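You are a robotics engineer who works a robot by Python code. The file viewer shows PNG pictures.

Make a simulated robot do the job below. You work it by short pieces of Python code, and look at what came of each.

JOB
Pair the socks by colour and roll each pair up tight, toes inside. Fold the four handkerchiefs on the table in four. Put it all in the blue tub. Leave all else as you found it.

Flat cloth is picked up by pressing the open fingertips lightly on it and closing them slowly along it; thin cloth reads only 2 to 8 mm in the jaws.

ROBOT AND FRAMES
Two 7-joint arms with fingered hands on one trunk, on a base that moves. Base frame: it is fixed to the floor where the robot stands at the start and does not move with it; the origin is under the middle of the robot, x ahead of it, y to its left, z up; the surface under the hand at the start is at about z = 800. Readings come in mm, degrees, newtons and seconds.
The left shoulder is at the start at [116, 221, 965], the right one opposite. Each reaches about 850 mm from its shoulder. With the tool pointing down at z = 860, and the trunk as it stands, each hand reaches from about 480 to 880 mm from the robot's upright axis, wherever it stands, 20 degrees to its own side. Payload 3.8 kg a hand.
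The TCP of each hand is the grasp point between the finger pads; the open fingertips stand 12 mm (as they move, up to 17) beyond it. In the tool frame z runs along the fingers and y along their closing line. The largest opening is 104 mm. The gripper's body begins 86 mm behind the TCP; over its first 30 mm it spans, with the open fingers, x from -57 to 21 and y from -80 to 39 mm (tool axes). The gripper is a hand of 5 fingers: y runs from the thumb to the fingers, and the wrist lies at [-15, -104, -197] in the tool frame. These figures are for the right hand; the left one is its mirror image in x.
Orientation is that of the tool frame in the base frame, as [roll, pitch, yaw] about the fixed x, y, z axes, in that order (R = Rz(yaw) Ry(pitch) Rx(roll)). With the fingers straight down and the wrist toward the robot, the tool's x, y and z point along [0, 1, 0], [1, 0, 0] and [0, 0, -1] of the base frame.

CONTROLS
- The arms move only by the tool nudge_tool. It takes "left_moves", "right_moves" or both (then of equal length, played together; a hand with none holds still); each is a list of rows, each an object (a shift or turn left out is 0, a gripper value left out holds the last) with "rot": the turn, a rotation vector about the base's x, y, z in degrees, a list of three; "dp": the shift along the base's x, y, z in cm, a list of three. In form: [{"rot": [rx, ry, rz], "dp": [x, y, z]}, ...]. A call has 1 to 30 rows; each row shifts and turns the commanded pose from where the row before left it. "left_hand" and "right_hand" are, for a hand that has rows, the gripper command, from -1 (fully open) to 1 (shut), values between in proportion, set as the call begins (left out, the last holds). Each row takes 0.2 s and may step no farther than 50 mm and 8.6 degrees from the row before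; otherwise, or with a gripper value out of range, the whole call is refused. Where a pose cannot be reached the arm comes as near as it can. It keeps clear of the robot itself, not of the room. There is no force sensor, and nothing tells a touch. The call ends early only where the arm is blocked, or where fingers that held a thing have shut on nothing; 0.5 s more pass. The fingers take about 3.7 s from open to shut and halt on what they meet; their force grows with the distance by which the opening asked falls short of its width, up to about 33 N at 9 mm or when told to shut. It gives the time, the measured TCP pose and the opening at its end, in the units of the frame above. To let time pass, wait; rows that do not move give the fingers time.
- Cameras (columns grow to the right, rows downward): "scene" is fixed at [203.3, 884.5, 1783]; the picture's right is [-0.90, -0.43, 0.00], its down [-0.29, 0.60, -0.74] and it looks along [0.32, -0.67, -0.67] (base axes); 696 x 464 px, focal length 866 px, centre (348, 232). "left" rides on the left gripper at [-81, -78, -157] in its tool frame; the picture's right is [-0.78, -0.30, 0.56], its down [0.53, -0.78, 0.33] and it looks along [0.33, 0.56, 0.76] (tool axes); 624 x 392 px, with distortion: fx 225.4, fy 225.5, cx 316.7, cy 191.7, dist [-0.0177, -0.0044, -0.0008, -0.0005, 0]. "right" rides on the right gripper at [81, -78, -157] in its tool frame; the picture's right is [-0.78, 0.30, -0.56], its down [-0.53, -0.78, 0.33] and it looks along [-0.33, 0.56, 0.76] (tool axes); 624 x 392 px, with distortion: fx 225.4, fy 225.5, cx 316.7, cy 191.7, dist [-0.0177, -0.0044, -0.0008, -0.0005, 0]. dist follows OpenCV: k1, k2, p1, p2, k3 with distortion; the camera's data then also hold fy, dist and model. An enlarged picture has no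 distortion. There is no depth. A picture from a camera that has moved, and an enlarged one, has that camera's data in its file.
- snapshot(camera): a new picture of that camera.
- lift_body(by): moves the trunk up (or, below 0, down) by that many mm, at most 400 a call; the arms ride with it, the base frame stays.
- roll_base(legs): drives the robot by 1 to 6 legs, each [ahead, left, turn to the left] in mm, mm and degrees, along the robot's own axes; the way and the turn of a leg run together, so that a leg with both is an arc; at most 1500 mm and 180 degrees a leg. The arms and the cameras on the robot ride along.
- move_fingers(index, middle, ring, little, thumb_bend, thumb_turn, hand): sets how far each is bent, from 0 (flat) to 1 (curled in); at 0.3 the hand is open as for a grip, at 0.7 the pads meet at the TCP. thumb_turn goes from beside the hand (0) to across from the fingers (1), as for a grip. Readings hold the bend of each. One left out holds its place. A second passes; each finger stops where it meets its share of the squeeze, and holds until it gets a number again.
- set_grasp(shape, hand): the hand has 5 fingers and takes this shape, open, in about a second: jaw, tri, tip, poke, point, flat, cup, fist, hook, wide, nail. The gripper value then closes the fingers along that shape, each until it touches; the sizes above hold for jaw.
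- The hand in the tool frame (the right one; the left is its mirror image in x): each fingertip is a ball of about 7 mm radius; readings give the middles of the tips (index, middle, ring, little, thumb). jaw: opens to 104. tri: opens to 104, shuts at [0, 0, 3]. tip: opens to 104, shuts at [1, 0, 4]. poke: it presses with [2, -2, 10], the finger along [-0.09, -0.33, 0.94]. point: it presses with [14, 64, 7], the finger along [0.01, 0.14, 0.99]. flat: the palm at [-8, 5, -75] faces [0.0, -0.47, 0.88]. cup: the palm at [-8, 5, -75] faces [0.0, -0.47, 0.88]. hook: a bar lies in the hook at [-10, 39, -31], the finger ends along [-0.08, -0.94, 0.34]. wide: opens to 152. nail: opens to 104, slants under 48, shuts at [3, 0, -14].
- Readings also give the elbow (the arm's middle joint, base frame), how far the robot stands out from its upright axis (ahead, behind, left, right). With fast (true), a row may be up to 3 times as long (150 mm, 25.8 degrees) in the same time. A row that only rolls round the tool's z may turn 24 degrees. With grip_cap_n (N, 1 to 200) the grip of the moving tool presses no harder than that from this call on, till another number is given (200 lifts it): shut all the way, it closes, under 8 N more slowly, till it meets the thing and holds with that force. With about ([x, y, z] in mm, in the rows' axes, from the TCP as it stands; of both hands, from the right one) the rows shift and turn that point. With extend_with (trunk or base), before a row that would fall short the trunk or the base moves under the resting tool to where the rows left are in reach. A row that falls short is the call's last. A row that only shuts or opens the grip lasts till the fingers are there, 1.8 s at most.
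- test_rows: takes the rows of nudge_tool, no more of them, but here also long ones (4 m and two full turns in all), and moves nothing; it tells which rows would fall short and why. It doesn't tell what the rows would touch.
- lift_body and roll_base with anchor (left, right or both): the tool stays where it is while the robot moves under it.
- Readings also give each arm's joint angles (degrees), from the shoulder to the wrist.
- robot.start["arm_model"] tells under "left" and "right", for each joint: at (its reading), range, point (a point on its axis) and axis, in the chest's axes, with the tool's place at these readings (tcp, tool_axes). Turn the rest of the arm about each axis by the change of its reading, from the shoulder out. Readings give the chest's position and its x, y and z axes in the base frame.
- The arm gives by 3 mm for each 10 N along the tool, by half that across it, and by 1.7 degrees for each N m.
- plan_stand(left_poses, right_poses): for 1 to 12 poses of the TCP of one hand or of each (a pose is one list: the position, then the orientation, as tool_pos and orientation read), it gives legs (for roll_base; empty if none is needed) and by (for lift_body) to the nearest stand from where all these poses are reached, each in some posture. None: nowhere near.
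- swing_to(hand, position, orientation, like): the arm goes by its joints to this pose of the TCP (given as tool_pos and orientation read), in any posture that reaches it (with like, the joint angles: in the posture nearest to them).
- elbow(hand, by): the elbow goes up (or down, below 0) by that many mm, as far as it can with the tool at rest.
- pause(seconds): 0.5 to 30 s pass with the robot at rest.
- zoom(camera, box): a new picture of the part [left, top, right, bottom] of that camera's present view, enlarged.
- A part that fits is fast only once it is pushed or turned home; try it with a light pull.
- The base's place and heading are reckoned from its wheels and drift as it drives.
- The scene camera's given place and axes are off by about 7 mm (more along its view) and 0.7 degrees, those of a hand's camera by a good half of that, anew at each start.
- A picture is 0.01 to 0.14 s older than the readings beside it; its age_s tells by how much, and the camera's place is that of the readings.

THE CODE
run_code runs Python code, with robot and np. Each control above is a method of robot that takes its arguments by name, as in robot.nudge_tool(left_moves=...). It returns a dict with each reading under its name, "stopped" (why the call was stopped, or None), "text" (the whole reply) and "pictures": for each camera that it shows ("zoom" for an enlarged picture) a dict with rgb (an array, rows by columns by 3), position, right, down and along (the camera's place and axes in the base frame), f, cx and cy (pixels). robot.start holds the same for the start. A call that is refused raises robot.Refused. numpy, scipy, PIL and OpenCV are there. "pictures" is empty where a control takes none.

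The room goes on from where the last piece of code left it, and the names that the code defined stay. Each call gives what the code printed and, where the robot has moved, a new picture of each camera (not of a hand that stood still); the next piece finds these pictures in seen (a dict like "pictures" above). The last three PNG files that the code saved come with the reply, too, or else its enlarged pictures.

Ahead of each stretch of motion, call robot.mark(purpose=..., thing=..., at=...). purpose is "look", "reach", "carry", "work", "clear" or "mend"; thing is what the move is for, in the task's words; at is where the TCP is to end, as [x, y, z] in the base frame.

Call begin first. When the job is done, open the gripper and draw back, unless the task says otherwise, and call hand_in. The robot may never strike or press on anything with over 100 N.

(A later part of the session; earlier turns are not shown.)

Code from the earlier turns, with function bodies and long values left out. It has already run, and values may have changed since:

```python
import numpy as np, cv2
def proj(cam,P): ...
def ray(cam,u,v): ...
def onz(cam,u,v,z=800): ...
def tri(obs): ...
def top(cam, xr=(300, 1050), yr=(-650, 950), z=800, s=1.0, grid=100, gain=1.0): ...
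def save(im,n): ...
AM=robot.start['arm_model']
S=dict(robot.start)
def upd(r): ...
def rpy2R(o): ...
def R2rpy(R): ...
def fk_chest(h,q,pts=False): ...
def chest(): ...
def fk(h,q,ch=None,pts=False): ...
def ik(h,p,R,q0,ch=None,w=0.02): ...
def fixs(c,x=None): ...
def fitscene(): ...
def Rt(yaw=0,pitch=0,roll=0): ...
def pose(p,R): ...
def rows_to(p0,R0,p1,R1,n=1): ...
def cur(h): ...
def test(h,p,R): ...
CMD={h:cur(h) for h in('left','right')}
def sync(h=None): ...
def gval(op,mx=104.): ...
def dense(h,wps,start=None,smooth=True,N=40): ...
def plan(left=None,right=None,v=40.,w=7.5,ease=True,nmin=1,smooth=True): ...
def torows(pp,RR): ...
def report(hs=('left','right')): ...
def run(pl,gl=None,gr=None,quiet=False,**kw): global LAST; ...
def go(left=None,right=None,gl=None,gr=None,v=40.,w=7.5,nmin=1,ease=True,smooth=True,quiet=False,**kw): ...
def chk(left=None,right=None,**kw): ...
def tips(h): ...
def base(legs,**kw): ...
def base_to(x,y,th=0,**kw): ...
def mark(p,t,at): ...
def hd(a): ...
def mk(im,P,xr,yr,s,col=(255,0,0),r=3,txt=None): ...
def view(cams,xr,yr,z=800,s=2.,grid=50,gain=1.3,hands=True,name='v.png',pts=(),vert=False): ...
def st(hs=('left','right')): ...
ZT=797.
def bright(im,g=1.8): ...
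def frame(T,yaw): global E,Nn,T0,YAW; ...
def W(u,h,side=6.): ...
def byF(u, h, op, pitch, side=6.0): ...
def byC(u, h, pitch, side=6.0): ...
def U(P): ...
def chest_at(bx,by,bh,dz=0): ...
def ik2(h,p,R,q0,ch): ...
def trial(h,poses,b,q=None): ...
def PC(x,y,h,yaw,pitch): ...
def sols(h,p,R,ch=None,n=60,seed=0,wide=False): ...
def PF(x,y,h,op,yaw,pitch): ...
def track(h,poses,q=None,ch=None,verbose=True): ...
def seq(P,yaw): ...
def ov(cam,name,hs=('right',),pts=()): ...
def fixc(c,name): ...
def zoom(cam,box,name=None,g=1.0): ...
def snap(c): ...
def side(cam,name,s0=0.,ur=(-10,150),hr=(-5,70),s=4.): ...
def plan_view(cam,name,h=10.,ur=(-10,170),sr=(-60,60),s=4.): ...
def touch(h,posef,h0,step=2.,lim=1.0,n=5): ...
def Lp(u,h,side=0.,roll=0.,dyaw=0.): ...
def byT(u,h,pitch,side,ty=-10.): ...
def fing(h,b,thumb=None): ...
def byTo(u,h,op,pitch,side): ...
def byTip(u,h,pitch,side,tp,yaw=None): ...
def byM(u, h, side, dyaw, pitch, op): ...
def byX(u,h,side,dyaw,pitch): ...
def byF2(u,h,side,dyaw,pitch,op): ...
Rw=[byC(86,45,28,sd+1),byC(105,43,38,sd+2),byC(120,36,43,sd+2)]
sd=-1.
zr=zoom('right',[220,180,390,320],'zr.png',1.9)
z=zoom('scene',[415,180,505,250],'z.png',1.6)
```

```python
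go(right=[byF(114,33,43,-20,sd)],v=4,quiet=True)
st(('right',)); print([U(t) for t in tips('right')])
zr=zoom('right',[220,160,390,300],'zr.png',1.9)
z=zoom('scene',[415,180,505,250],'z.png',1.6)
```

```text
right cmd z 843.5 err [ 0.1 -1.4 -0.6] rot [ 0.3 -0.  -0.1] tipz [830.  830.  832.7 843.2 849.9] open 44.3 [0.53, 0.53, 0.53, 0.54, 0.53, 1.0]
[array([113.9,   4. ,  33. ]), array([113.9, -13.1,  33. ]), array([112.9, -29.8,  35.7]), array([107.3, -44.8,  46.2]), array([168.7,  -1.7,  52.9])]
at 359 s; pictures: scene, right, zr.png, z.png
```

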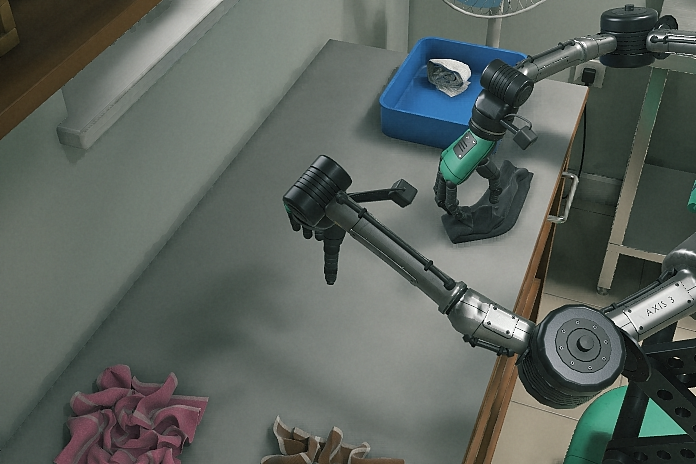

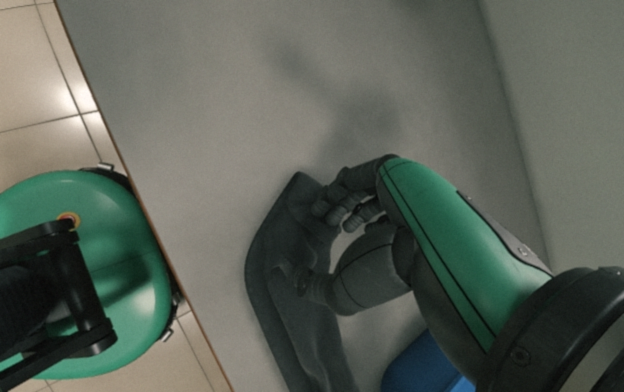

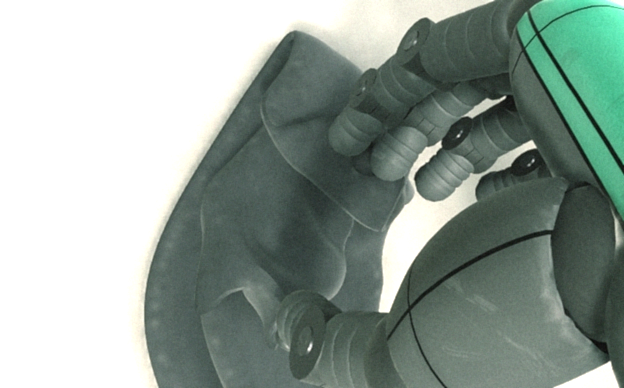

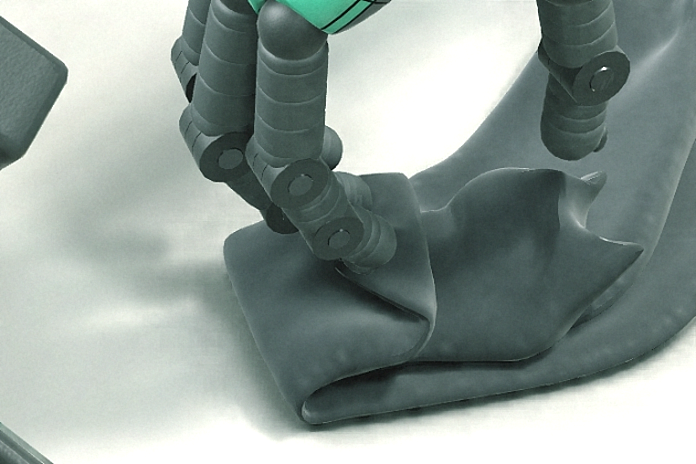

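```python
def arm_pts(h,p,R,q=None,ch=None):
    q=np.array(S[h+'_joint angles'] if q is None else q,float)
    q,e=ik2(h,np.array(p,float),R,q,ch); return q,e,fk(h,q,ch,True)[2]
def dtub(P):
    dx=max(544-P[0],0,P[0]-783); dy=max(-676-P[1],0,P[1]+386); dz=max(P[2]-865,0)
    return np.sqrt(dx*dx+dy*dy+dz*dz)
for off in [(0,0),(45,145)]:
    q=None
    for (x,y,z,yaw,pit) in [(525,-190,812,41,-30),(500,-225,845,65,20),(487,-250,845,85,40),(487,-230,812,88,-35),(487,-315,850,88,40),(487,-300,812,88,-35),(487,-370,852,88,38)]:
        p=np.array([x+off[0],y+off[1],z]); R=Rt(yaw,pit); q,e,P=arm_pts('right',p,R,q)
        seg=[P[3]+(P[5]-P[3])*t for t in np.linspace(0,1,11)]+[P[6]+(p+R@[-15,-30,-100]-P[6])*t for t in np.linspace(0,1,6)]
        print(off,(x,y,yaw,pit),'e',round(e),'q',np.round(q).astype(int),'elbow',np.round(P[3]),'wrist',np.round(P[5]),'dtub',round(min(dtub(s) for s in seg)))
```

```text
(0, 0) (525, -190, 41, -30) e 0 q [ 91  13 -88  81  77 -82  27] elbow [ 387. -487. 1051.] wrist [ 541. -196. 1035.] dtub 200
(0, 0) (500, -225, 65, 20) e 0 q [ 76  53 -81 119  71 -30   0] elbow [ 280. -666. 1020.] wrist [ 444. -381.  995.] dtub 128
(0, 0) (487, -250, 85, 40) e 0 q [ 38  47 -41 106 120 -49 -71] elbow [ 216. -648.  920.] wrist [ 484. -457.  929.] dtub 71
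(0, 0) (487, -230, 88, -35) e 0 q [ 93  18 -91  91  82 -84 -14] elbow [ 385. -509. 1059.] wrist [ 503. -203. 1034.] dtub 198
(0, 0) (487, -315, 88, 40) e 0 q [ 37  54 -38 103 131 -58 -80] elbow [ 202. -674.  943.] wrist [ 495. -522.  934.] dtub 62
(0, 0) (487, -300, 88, -35) e 0 q [ 91  30 -89 100  81 -86 -18] elbow [ 363. -571. 1053.] wrist [ 503. -273. 1034.] dtub 133
(0, 0) (487, -370, 88, 38) e 0 q [ 35  59 -33 101 135 -63 -83] elbow [ 188. -691.  961.] wrist [ 495. -574.  943.] dtub 65
(45, 145) (525, -190, 41, -30) e 12 q [ 93 -22 -90  32  82 -76  14] elbow [ 359. -313. 1065.] wrist [ 574.  -65. 1036.] dtub 270
(45, 145) (500, -225, 65, 20) e 0 q [ 76  23 -79  97  59 -37  10] elbow [ 356. -538.  987.] wrist [ 489. -236.  995.] dtub 169
(45, 145) (487, -250, 85, 40) e 0 q [ 50  22 -50  90 102 -45 -61] elbow [ 289. -535.  893.] wrist [ 529. -312.  929.] dtub 88
(45, 145) (487, -230, 88, -35) e 0 q [ 93 -18 -90  44  83 -84 -26] elbow [ 367. -332. 1061.] wrist [ 548.  -58. 1034.] dtub 260
(45, 145) (487, -315, 88, 40) e 0 q [ 49  30 -47  92 112 -51 -68] elbow [ 278. -575.  905.] wrist [ 540. -377.  934.] dtub 70
(45, 145) (487, -300, 88, -35) e 0 q [ 94  -1 -92  65  85 -84 -22] elbow [ 390. -415. 1062.] wrist [ 548. -128. 1034.] dtub 224
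(45, 145) (487, -370, 88, 38) e 0 q [ 51  39 -50  94 121 -53 -71] elbow [ 270. -617.  931.] wrist [ 540. -429.  943.] dtub 65
at 359 s; pictures: none, as the robot has not moved
```

```python
cs=snap('scene')
P=onz(cs,603,292,0); print('cart foot',np.round(P))
for zz in (800,850,900,950): print(zz,np.round(proj(cs,[P[0],P[1],zz])))
print(AM['right']['range'])
q=None
for (x,y,z,yaw,pit) in [(525,-190,812,41,-30),(500,-225,845,62,20),(490,-250,845,78,37),(490,-230,812,80,-35),(487,-315,850,82,36),(487,-300,812,82,-35),(487,-370,852,82,35)]:
    p=np.array([x,y,z]); R=Rt(yaw,pit); q,e,P=arm_pts('right',p,R,q)
    seg=[P[3]+(P[5]-P[3])*t for t in np.linspace(0,1,11)]+[P[6]+(p+R@[-15,-30,-100]-P[6])*t for t in np.linspace(0,1,6)]
    print((x,y,yaw,pit),'e',round(e),'q',np.round(q).astype(int),'elbow',np.round(P[3]),'wrist',np.round(P[5]),'dtub',round(min(dtub(s) for s in seg)))
```

```text
cart foot [ 323. -975.    0.]
800 [671.  42.]
850 [677.  21.]
900 [682.   0.]
950 [688. -21.]
[[-66.0, 170.0], [-23.0, 147.0], [-147.0, 147.0], [2.0, 144.0], [-164.0, 164.0], [-115.0, 115.0], [-172.0, 172.0]]
(525, -190, 41, -30) e 0 q [ 91  13 -88  81  77 -82  27] elbow [ 387. -487. 1051.] wrist [ 541. -196. 1035.] dtub 200
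(500, -225, 62, 20) e 0 q [ 75  54 -81 121  64 -31   9] elbow [ 279. -667. 1019.] wrist [ 436. -378.  995.] dtub 131
(490, -250, 78, 37) e 0 q [ 43  54 -50 112 118 -36 -64] elbow [ 218. -671.  949.] wrist [ 463. -451.  940.] dtub 83
(490, -230, 80, -35) e 0 q [ 95  17 -94  90  84 -83  -7] elbow [ 386. -509. 1068.] wrist [ 510. -205. 1034.] dtub 194
(487, -315, 82, 36) e 0 q [ 39  60 -42 109 129 -47 -75] elbow [ 196. -691.  966.] wrist [ 474. -516.  948.] dtub 72
(487, -300, 82, -35) e 0 q [ 92  30 -90 100  82 -85 -13] elbow [ 364. -571. 1057.] wrist [ 506. -275. 1034.] dtub 131
(487, -370, 82, 35) e 0 q [ 37  67 -40 107 138 -52 -82] elbow [ 179. -709.  992.] wrist [ 474. -569.  954.] dtub 74
at 359 s; pictures: none, as the robot has not moved
```

```python
mark('work','black pair: hold the flap with the thumb',byT(124,18,34,sd,-9)[0])
go(right=[byF(112,31,22,-26,sd),byF(110,30,2,-33,sd)],gr=gval(3),nmin=7,ease=False,quiet=True); print([U(t) for t in tips('right')],S['right_opening'])
go(right=[byT(123,30,-8,sd,-9),byT(124,21,14,sd,-9),byT(124,18,34,sd,-9)],v=8,w=7.5,quiet=True); print([U(t) for t in tips('right')]); st(('right',))
zr=zoom('right',[220,160,390,300],'zr.png',1.9)
z=zoom('scene',[415,180,505,250],'z.png',1.6)
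```

```text
[array([109.4,   4.1,  27.5]), array([107.4, -13.7,  27.3]), array([108.8, -30.4,  32. ]), array([101.2, -45.5,  41.1]), array([126.5,  -2.6,  40.6])] 8.4
[array([110.9,   4.1,  26.5]), array([110.3, -13.6,  26.9]), array([112.5, -29.8,  30.5]), array([117.5, -45.2,  40.5]), array([125.9,  -2.2,  18.4])]
right cmd z 823.3 err [-0.4 -1.9 -1.1] rot [-0.1  0.1 -0. ] tipz [823.5 823.9 827.5 837.5 815.4] open 3.2 [0.69, 0.69, 0.69, 0.68, 0.69, 1.0]
at 364 s; pictures: scene, right, zr.png, z.png
```

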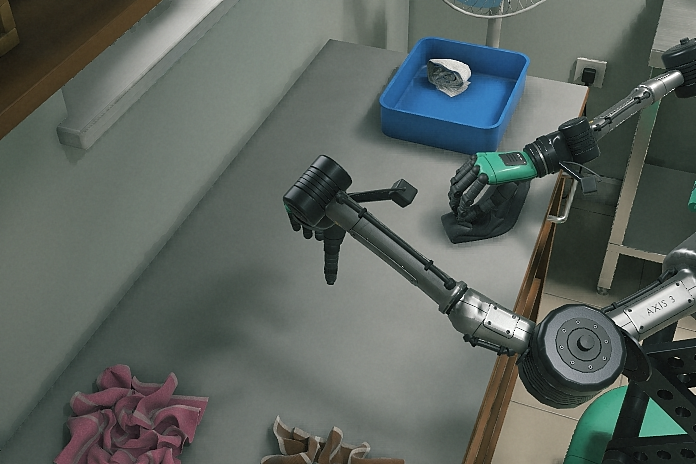

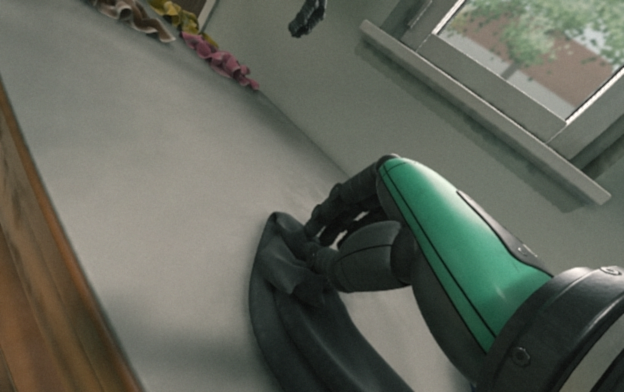

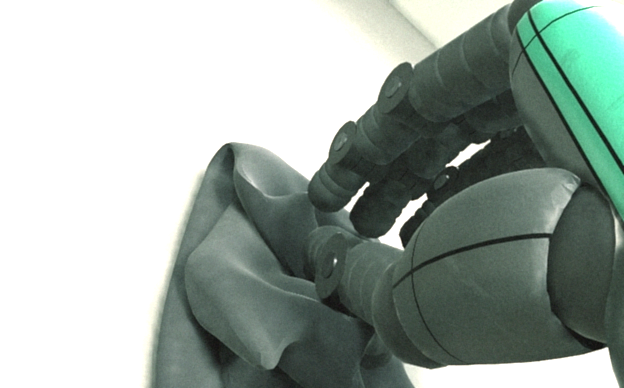

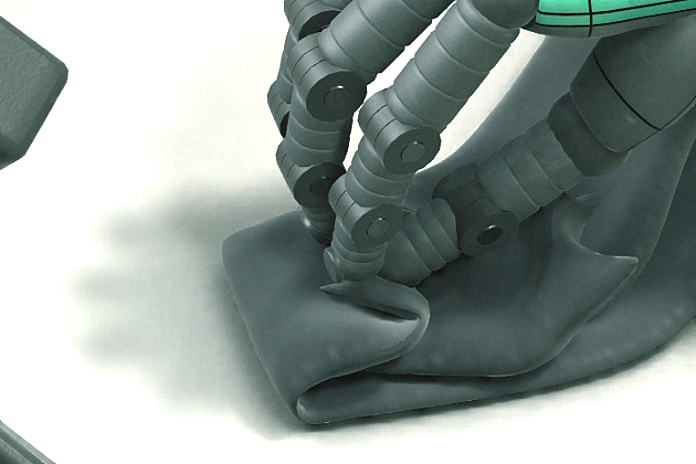

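```python
mark('work','black pair: second turn',byF(112,5.2,0,-32,sd)[0])
go(right=[byTo(125,17,20,31,sd),byTo(125,17,38,22,sd)],gr=gval(39),nmin=6,ease=False,quiet=True); print([U(t) for t in tips('right')],S['right_opening'])
go(right=[byTo(125,17,39,4,sd),byF(74,5.4,39,-12.5,sd)],w=7,quiet=True); print([U(t) for t in tips('right')]); st(('right',))
zr=zoom('right',[220,160,390,300],'zr.png',1.9)
z=zoom('scene',[405,180,495,250],'z.png',1.6)
```

```text
[array([75.8,  4.6, 36.3]), array([ 76.4, -12.6,  37. ]), array([ 77.2, -29.3,  40.4]), array([ 80.9, -43.7,  52.7]), array([128.9,  -1.2,  16.6])] 40.2
[array([74.3,  3.9,  5.2]), array([ 74.4, -13.3,   6.1]), array([ 73.2, -30. ,   9.4]), array([ 69.4, -44.4,  21.6]), array([127.3,  -1.8,  19.8])]
right cmd z 812.0 err [-0.1 -1.5  0.4] rot [ 0.1 -0.1 -0.2] tipz [802.2 803.1 806.4 818.6 816.8] open 40.8 [0.55, 0.55, 0.55, 0.55, 0.53, 1.0]
at 368 s; pictures: scene, right, zr.png, z.png
```

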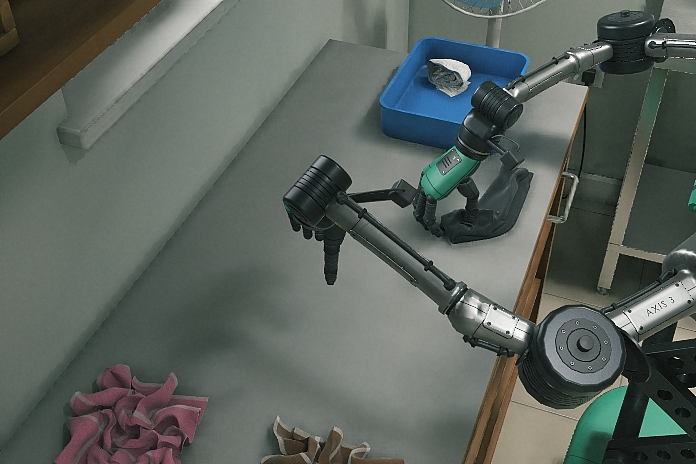

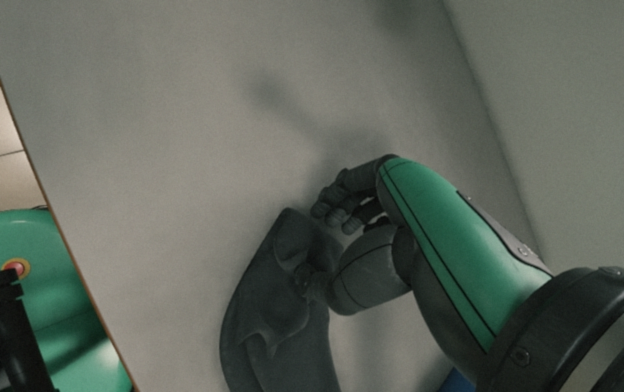

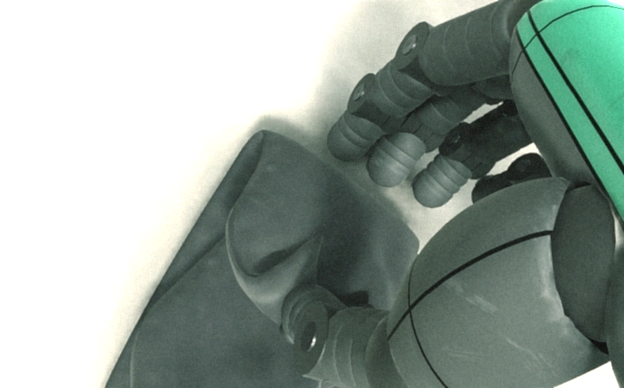

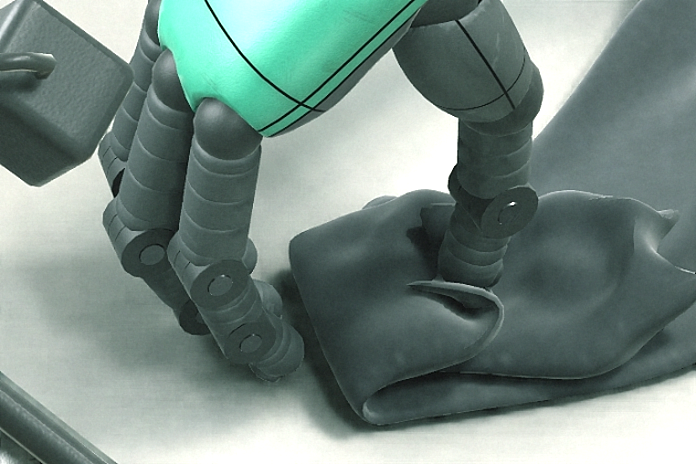

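```python
wp=[byF(87,5.4,28,-15,sd),byF(100,5.4,14,-21,sd),byF(112,5.5,0,-29,sd),byF(112.5,5.5,0,-32,sd)]
go(right=wp,gr=1.0,nmin=8,ease=False,quiet=True); st(('right',)); print([U(t) for t in tips('right')])
zr=zoom('right',[220,160,390,300],'zr.png',1.9)
z=zoom('scene',[415,180,505,250],'z.png',1.6)
```

```text
right cmd z 809.6 err [ 0.1 -0.7  0.6] rot [ 0.4 -0.2 -0.2] tipz [804.1 804.7 810.8 819.6 816. ] open 0.0 [0.7, 0.71, 0.72, 0.72, 0.7, 1.0]
[array([114.7,   4.3,   7.1]), array([116.9, -12.9,   7.7]), array([117.6, -29.9,  13.8]), array([108.7, -44.4,  22.6]), array([134.6,  -1.5,  19. ])]
at 370 s; pictures: scene, right, zr.png, z.png
```

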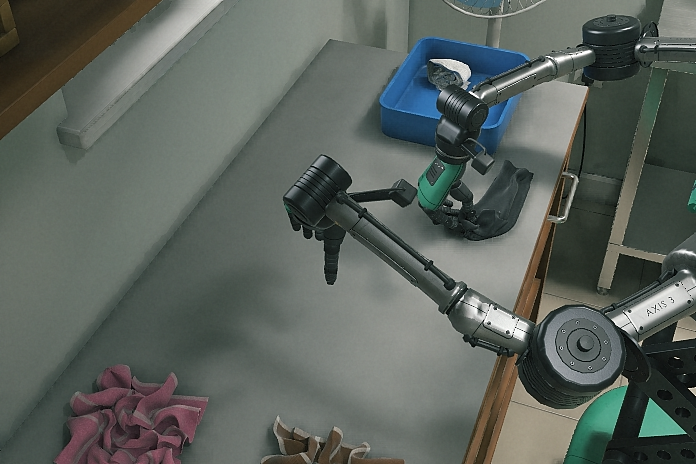

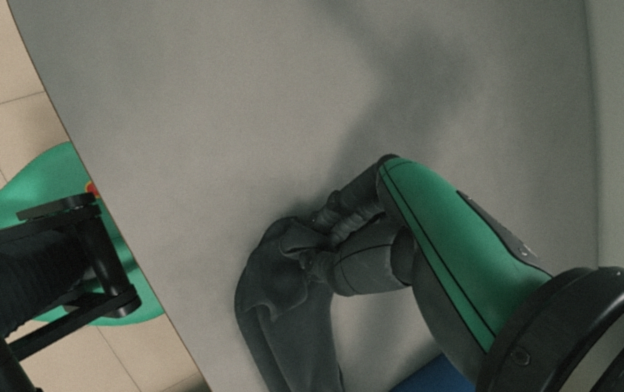

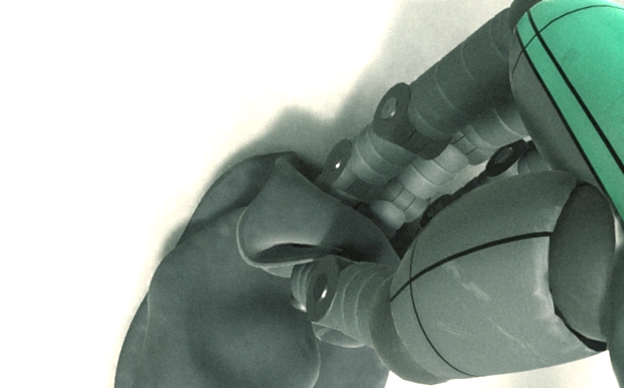

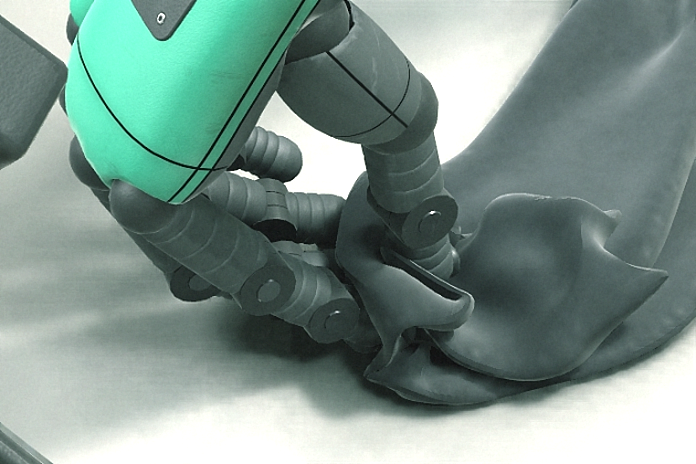

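```python
Rw=[byX(134,34,-1,4,-4),byX(156,52,-4,18,20),byX(179,47,-11,34,38)]
mark('work','black pair: turn over the heel',Rw[-1][0])
if chk(None,Rw): go(right=Rw,v=10,w=7,quiet=True)
st(('right',)); print([U(t) for t in tips('right')])
zr=zoom('right',[200,170,390,320],'zr.png',1.9)
z=zoom('scene',[440,155,560,250],'z.png',1.6)
```

```text
12 rows: every row is in reach
right fingertips at the last pose, as now bent (base frame): [[477.0, -240.0, 845.0], [494.0, -244.0, 844.0], [509.0, -255.0, 845.0], [522.0, -264.0, 858.0], [480.0, -255.0, 834.0]]
right cmd z 847.2 err [ 0.5 -2.5 -0.5] rot [ 0.1 -0.  -0.3] tipz [846.9 844.5 845.3 857.6 838.2] open 0.0 [0.65, 0.69, 0.72, 0.72, 0.69, 1.0]
[array([178. ,  -3.5,  49.9]), array([169.8, -21.4,  47.5]), array([167.3, -38. ,  48.3]), array([163.7, -53.5,  60.6]), array([188. , -16.5,  41.2])]
at 373 s; pictures: scene, right, zr.png, z.png
```

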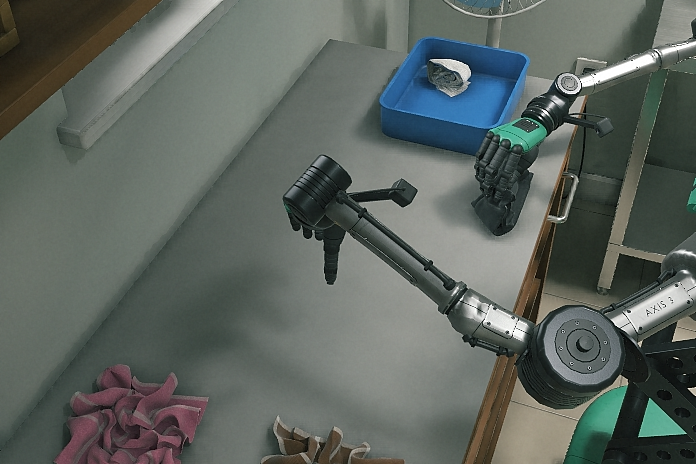

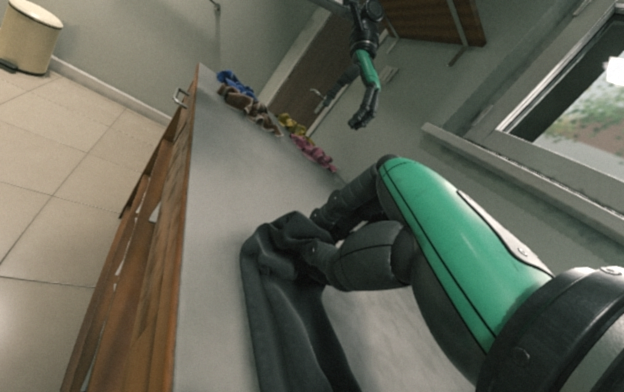

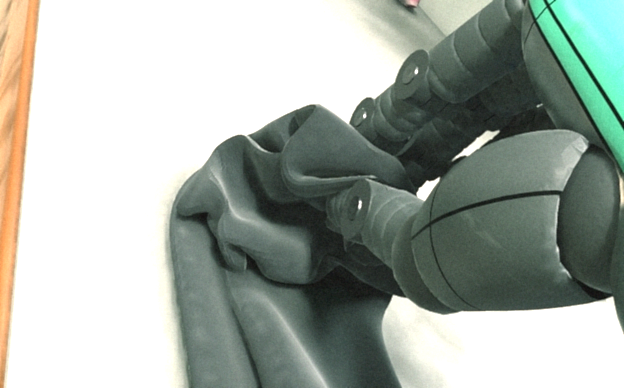

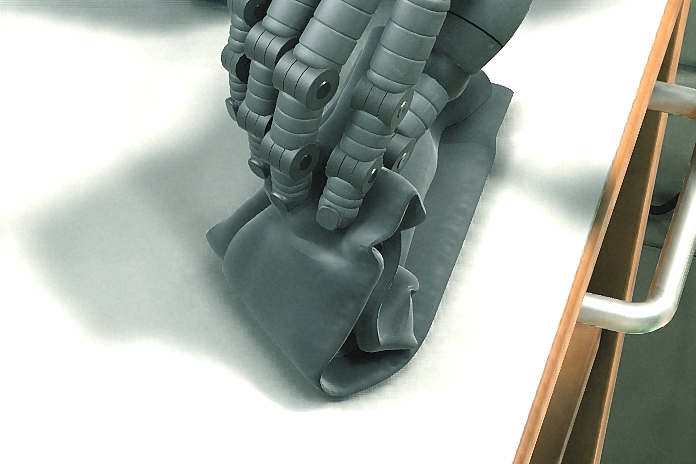

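```python
def Uz(c,u,v,h): 
    P=onz(c,u,v,ZT+h); return P
off=tips('right')[0]-onz(z,333,212,tips('right')[0][2]); off[2]=0; print('scene offset',off)
for p,h in [((335,392),6),((226,268),14),((206,237),8),((425,215),40),((513,92),5),((460,240),5),((415,350),5),((413,280),18)]:
    P=onz(z,*p,ZT+h)+off; print(p,np.round(P),U(P))
view([z],(420,580),(-420,-170),z=803,s=3,grid=20,gain=1.6,hands=False)
```

```text
scene offset [-4.96873245 -0.93792287  0.        ]
(335, 392) [ 460. -197.  803.] [166.5  38.8   6. ]
(226, 268) [ 513. -234.  811.] [150.2 -24.   14. ]
(206, 237) [ 527. -254.  805.] [152.6 -48.3   8. ]
(425, 215) [ 452. -260.  837.] [213.7  -4.2  40. ]
(513, 92) [ 454. -385.  802.] [294.5 -99.2   5. ]
(460, 240) [ 446. -294.  802.] [241.  -25.5   5. ]
(415, 350) [ 442. -231.  802.] [202.  25.   5.]
(413, 280) [ 451. -251.  815.] [208.7   3.8  18. ]
at 373 s; pictures: v.png
```

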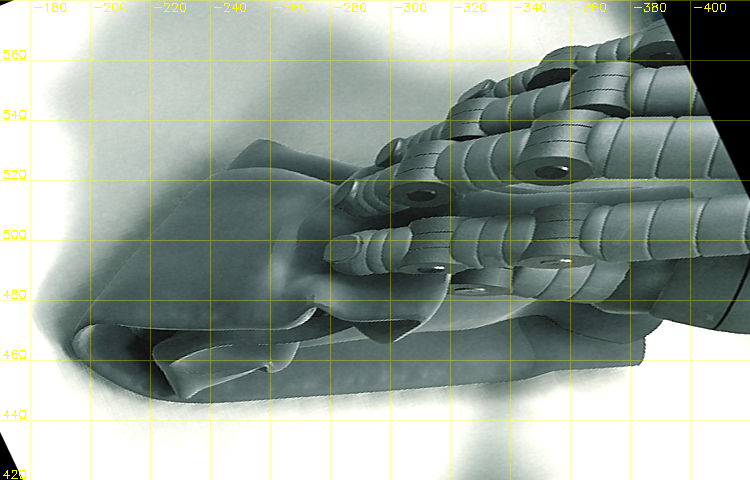

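```python
pc=W(179,0,-11); frame([pc[0]+1,pc[1]-9],82.); sd=0.
mark('work','black pair: lay the second turn down',byF(-1,26,36,-13,sd)[0])
go(right=[byX(0,44,0,0,37)],v=8,quiet=True)
go(right=[byF(-3,44,10,24,sd),byF(-2,36,23,4,sd),byF(-2,26,36,-13,sd)],gr=gval(37),v=7,w=7,quiet=True); print([U(t) for t in tips('right')])
z=zoom('scene',[440,155,560,250],'z0.png',1.6)
go(right=[byF(-2,40,36,-14,sd)],v=5,quiet=True)
zr=zoom('right',[200,150,390,320],'zr.png',1.9)
z=zoom('scene',[440,155,560,250],'z.png',1.6)
```

```text
[array([-0.4,  4.9, 24.8]), array([  0.3, -12.2,  25.3]), array([ -1.3, -28.4,  29.6]), array([ -6. , -44.3,  41.8]), array([50.1, -0.5, 38.6])]
at 378 s; pictures: scene, right, z0.png, zr.png, z.png
```

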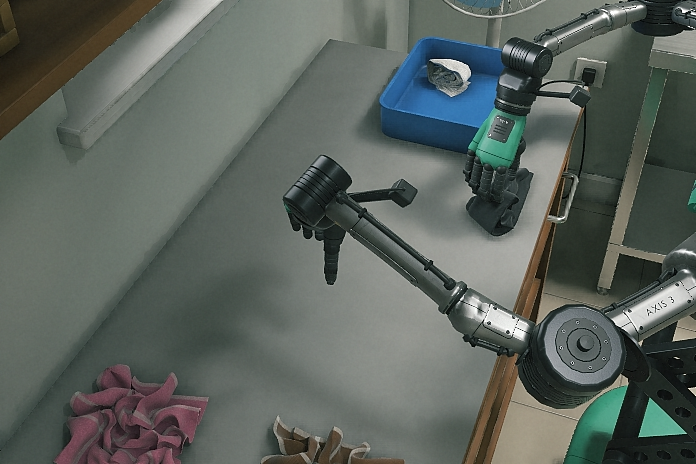

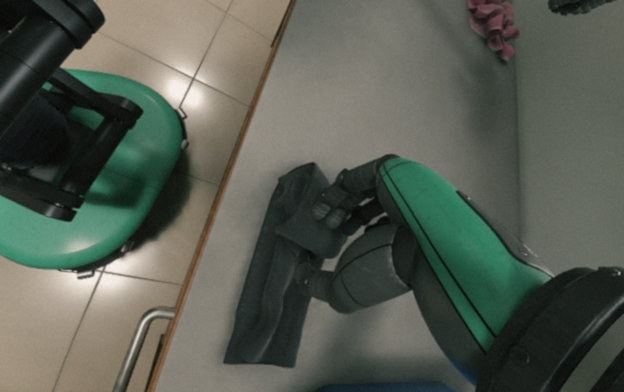

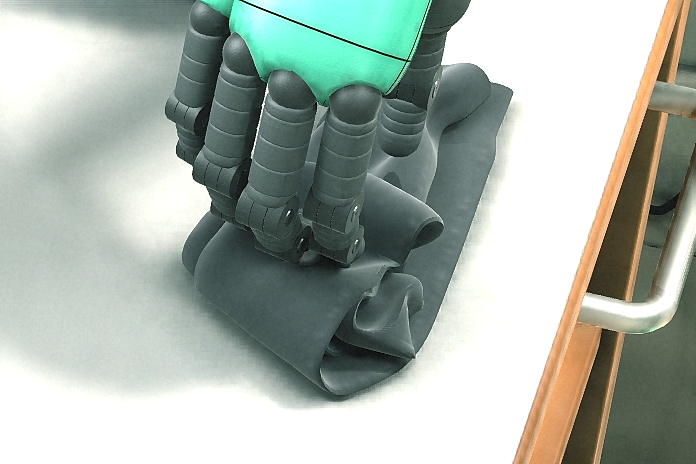

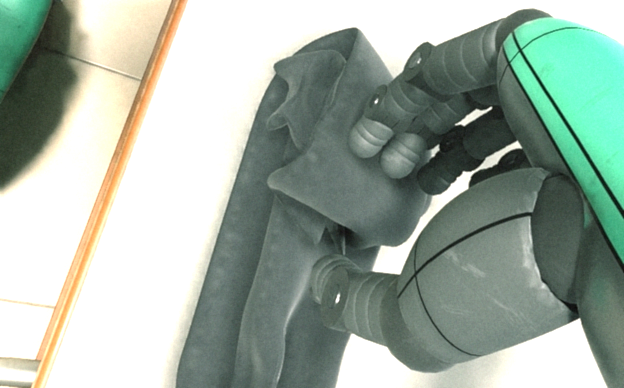

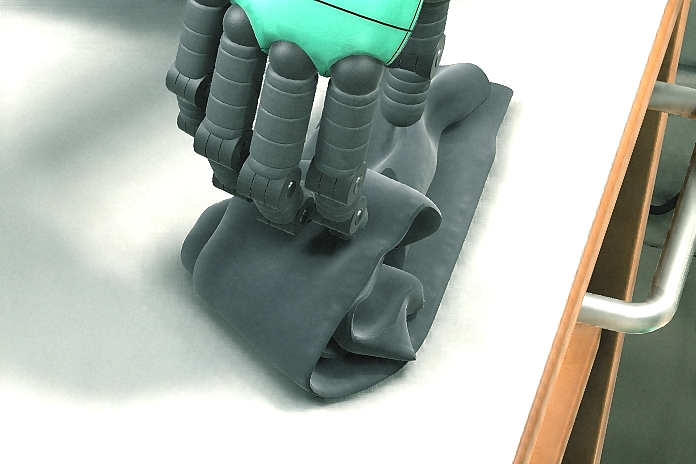

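```python
zr=zoom('right',[190,140,400,380],'zr.png',1.9)
a=top({**zr},(420,560),(-410,-170),805,3.5,20,1.9); b=top({**zr},(420,560),(-410,-170),828,3.5,20,1.9)
for im in(a,b):
    for T in tips('right'): mk(im,T,(420,560),(-410,-170),3.5,r=24)
save(np.concatenate([a,b],0),'v.png')
print(np.round(tips('right')))
```

```text
[[ 479. -251.  835.]
 [ 496. -254.  836.]
 [ 513. -254.  840.]
 [ 529. -252.  852.]
 [ 478. -301.  849.]]
at 378 s; pictures: zr.png, v.png
```

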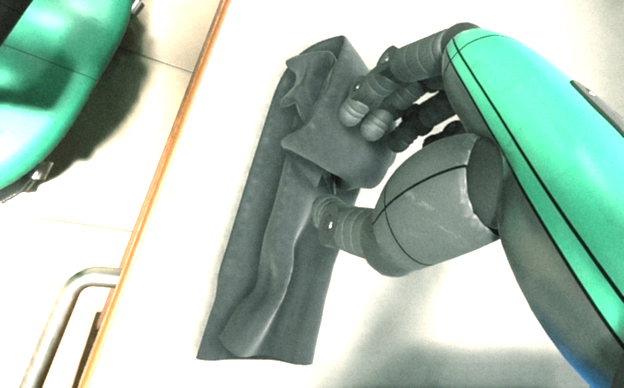

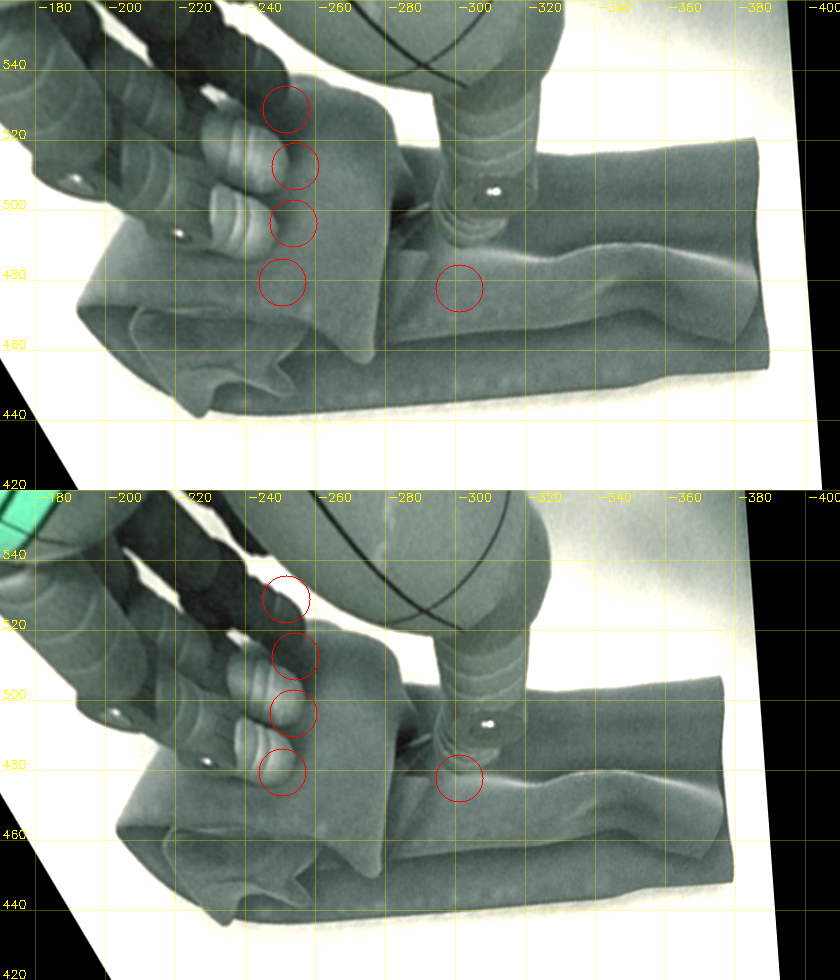

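```python
frame([485,-262],66.); sd=0.
mark('reach','black pair: third turn',byF(-58,5.3,46,-19,sd)[0])
Rw=[(CMD['right'][0]+[1,2,14],None),byF(-40,60,44,-12,sd)]
go(right=Rw,gr=gval(46),v=9,quiet=True); print([U(t) for t in tips('right')])
zr=zoom('right',[190,140,400,380],'zr.png',1.9)
z=zoom('scene',[440,155,560,250],'z.png',1.6)
```

```text
[array([-39.4,   5.2,  59.2]), array([-38.9, -12.6,  59.7]), array([-40. , -28.9,  64.1]), array([-44.2, -44.8,  75.7]), array([19. , -1.8, 72.6])]
at 380 s; pictures: scene, right, zr.png, z.png
```

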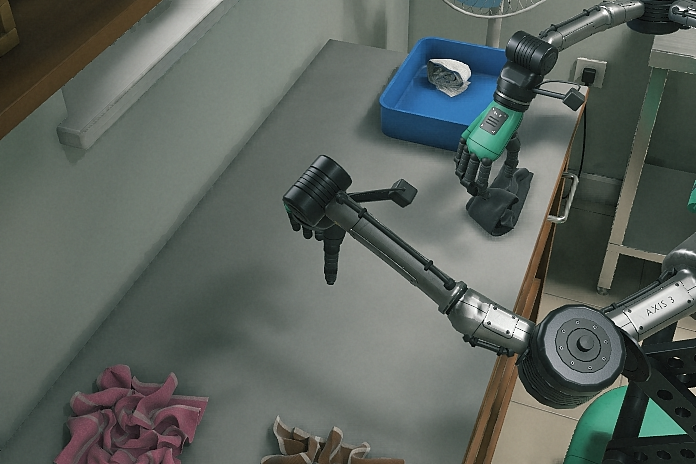

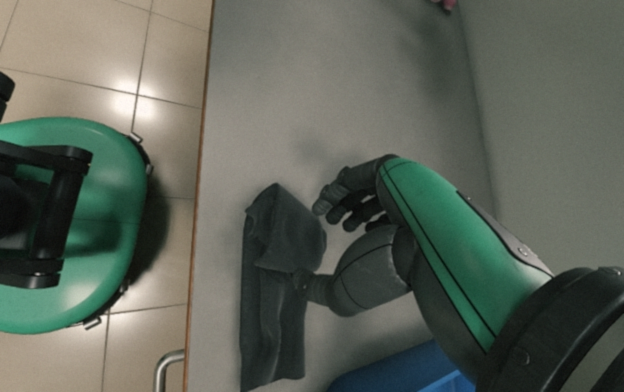

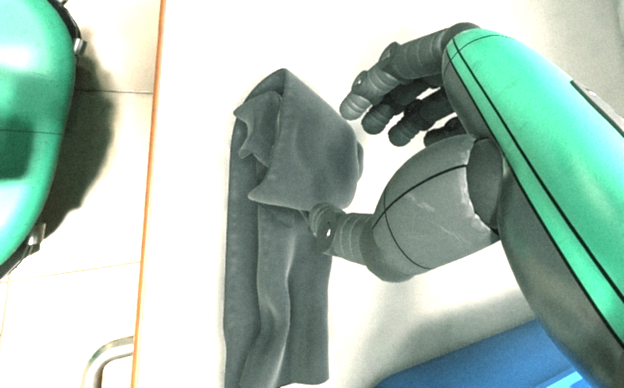

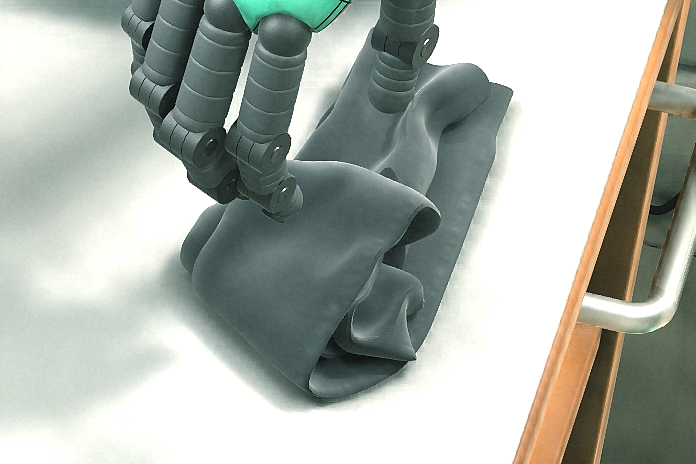

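```python
sd=6.
go(right=[byF(-60,50,46,-15,sd),byF(-63,28,46,-16,sd),byF(-63,5.5,46,-16,sd)],v=14,quiet=True); print([U(t) for t in tips('right')]); st(('right',))
mark('work','black pair: third turn',byF(-15,5.5,0,-35,sd)[0])
wp=[byF(-47,5.5,32,-19,sd),byF(-31,5.5,17,-25,sd),byF(-17,5.6,2,-32,sd),byF(-16.5,5.6,2,-35,sd)]
go(right=wp,gr=gval(1),nmin=9,ease=False,quiet=True); st(('right',)); print([U(t) for t in tips('right')])
zr=zoom('right',[190,140,400,380],'zr.png',1.9)
z=zoom('scene',[440,155,560,250],'z.png',1.6)
```

```text
[array([-61.5,  11.3,   5.8]), array([-62.1,  -6.1,   6. ]), array([-63.5, -22.5,  10.3]), array([-68.5, -38.4,  21.5]), array([-3.8,  5.5, 23.7])]
right cmd z 814.6 err [ 0.4 -1.1  0.2] rot [ 0.3  0.1 -0.1] tipz [802.8 803.  807.3 818.5 820.7] open 44.8 [0.53, 0.53, 0.53, 0.53, 0.55, 1.0]
right cmd z 810.5 err [0.2 0.6 1.7] rot [ 0.1  0.1 -0.3] tipz [804.1 803.9 811.6 821.7 817.8] open 0.0 [0.67, 0.7, 0.71, 0.72, 0.7, 1.0]
[array([-16. ,  12. ,   7.1]), array([-15.9,  -5.3,   6.9]), array([-12.4, -21.5,  14.6]), array([-19.8, -36.9,  24.7]), array([ 3.1,  4.9, 20.8])]
at 384 s; pictures: scene, right, zr.png, z.png
```

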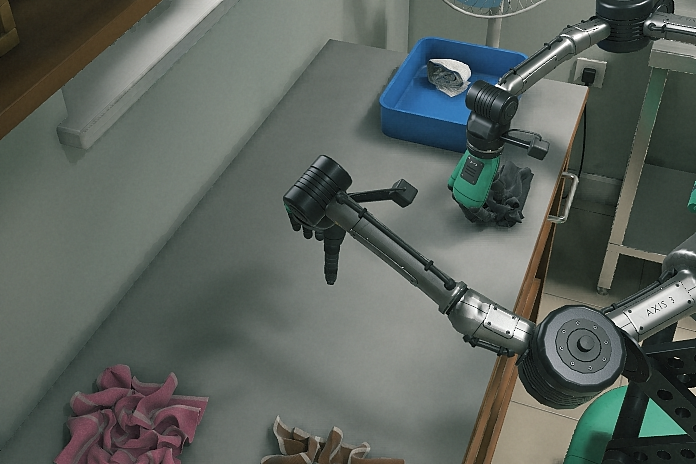

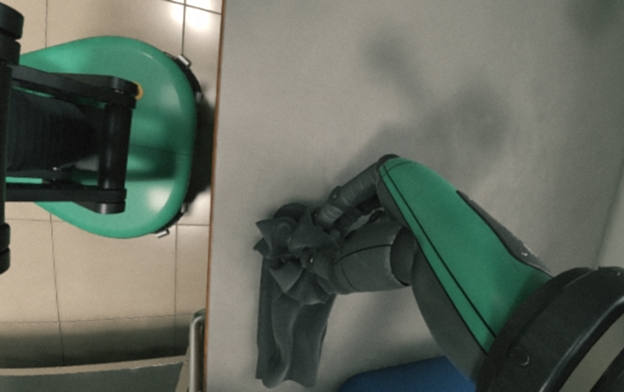

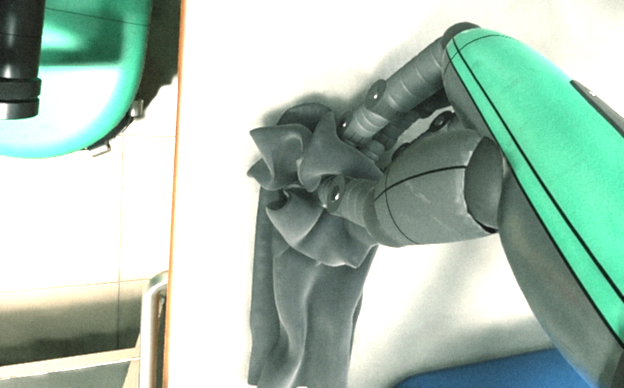

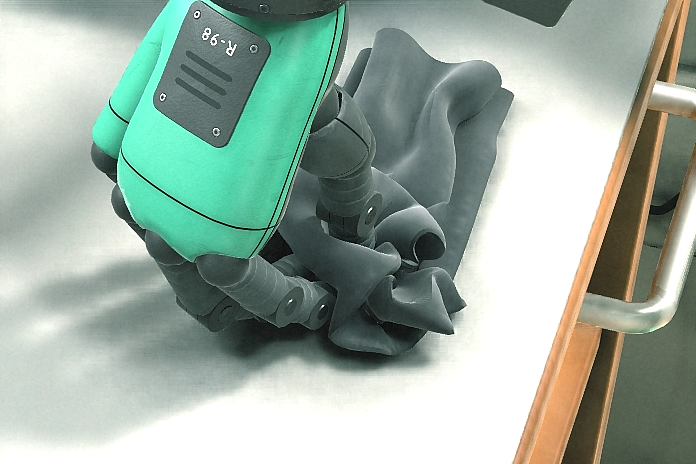

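```python
def byW(x,y,h,yaw,pitch):
    R=Rt(yaw,pitch); return (np.array([x,y,ZT+h])-R@np.array([0,0,4.]),R)
Rw=[byW(481,-263,42,72,-6),byW(486,-287,58,85,18),byW(490,-314,52,97,36)]
mark('work','black pair: third turn',Rw[-1][0])
if chk(None,Rw): go(right=Rw,v=10,w=7,quiet=True)
st(('right',)); report(('right',))
zr=zoom('right',[190,160,400,360],'zr.png',1.9)
z=zoom('scene',[450,135,570,230],'z.png',1.6)
```

```text
12 rows: every row is in reach
right fingertips at the last pose, as now bent (base frame): [[483.0, -310.0, 851.0], [502.0, -309.0, 851.0], [518.0, -313.0, 851.0], [534.0, -319.0, 861.0], [492.0, -325.0, 841.0]]
right cmd z 852.2 err [ 0.7 -1.7 -1.1] rot [ 0.1 -0.1 -0.1] tipz [852.2 850.1 850.7 861.  843.4] open 0.0 [0.63, 0.66, 0.71, 0.72, 0.7, 1.0]
right: tcp [ 491.  -318.   851.1] err [ 0.7 -1.7 -1.1] rot [ 0.1 -0.1 -0.1] open 0.0 elbow [ 246. -679.  990.] q [ 60  57 -62  96 141 -62 -87]
at 387 s; pictures: scene, right, zr.png, z.png
```

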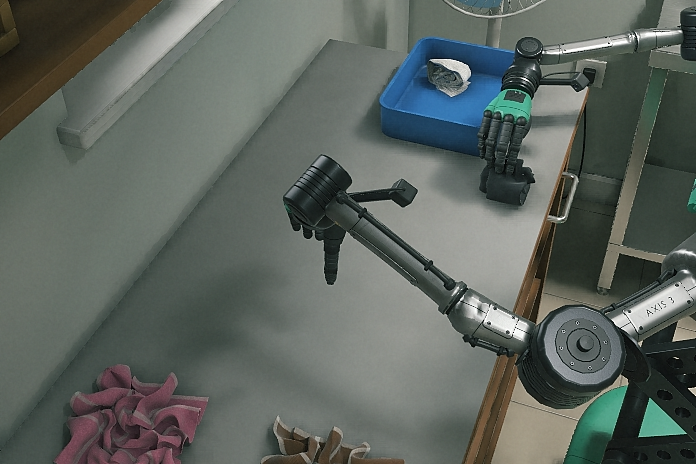

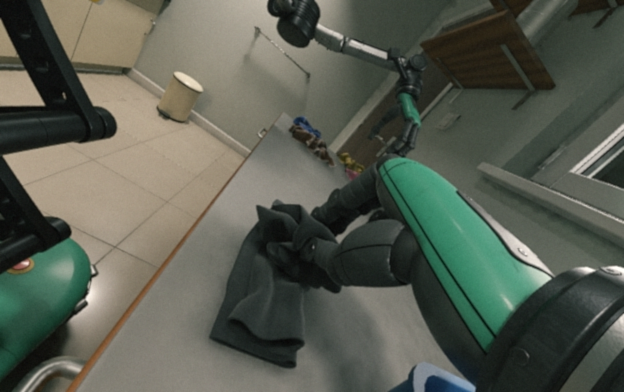

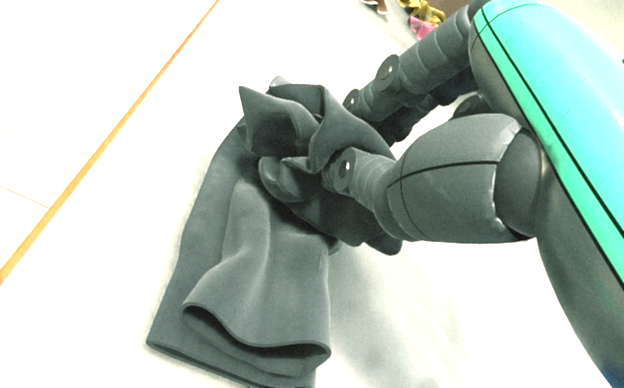

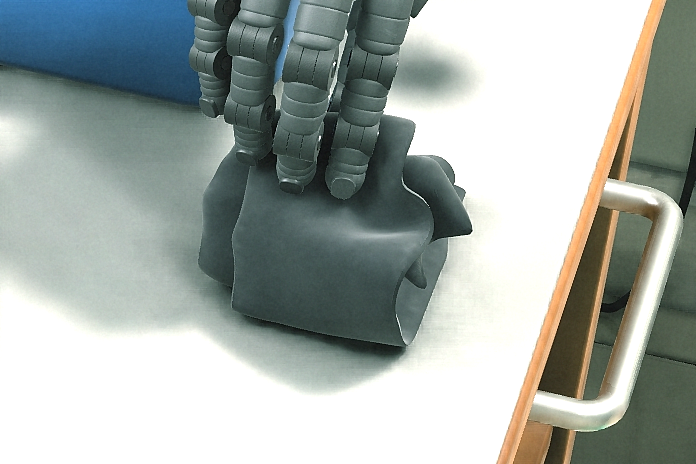

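```python
frame([490,-320],95.); sd=0.
mark('work','black pair: lay the third turn down',byF(4,32,38,-12,sd)[0])
go(right=[byF(-4,52,10,26,sd),byF(1,44,24,7,sd),byF(5,32,38,-12,sd)],gr=gval(39),v=7,w=7,quiet=True); print([U(t) for t in tips('right')])
z=zoom('scene',[450,135,570,230],'z0.png',1.6)
go(right=[byF(4,54,38,-12,sd),byF(-16,74,40,-14,sd)],v=9,quiet=True)
zr=zoom('right',[190,140,400,360],'zr.png',1.9)
z=zoom('scene',[450,135,570,230],'z.png',1.6)
```

```text
[array([ 6.1,  5.8, 32.2]), array([  5.4, -11.1,  31.9]), array([  4.2, -27.9,  35.4]), array([ -0.5, -43.7,  46.9]), array([58.8,  0.3, 44.3])]
at 392 s; pictures: scene, right, z0.png, zr.png, z.png
```

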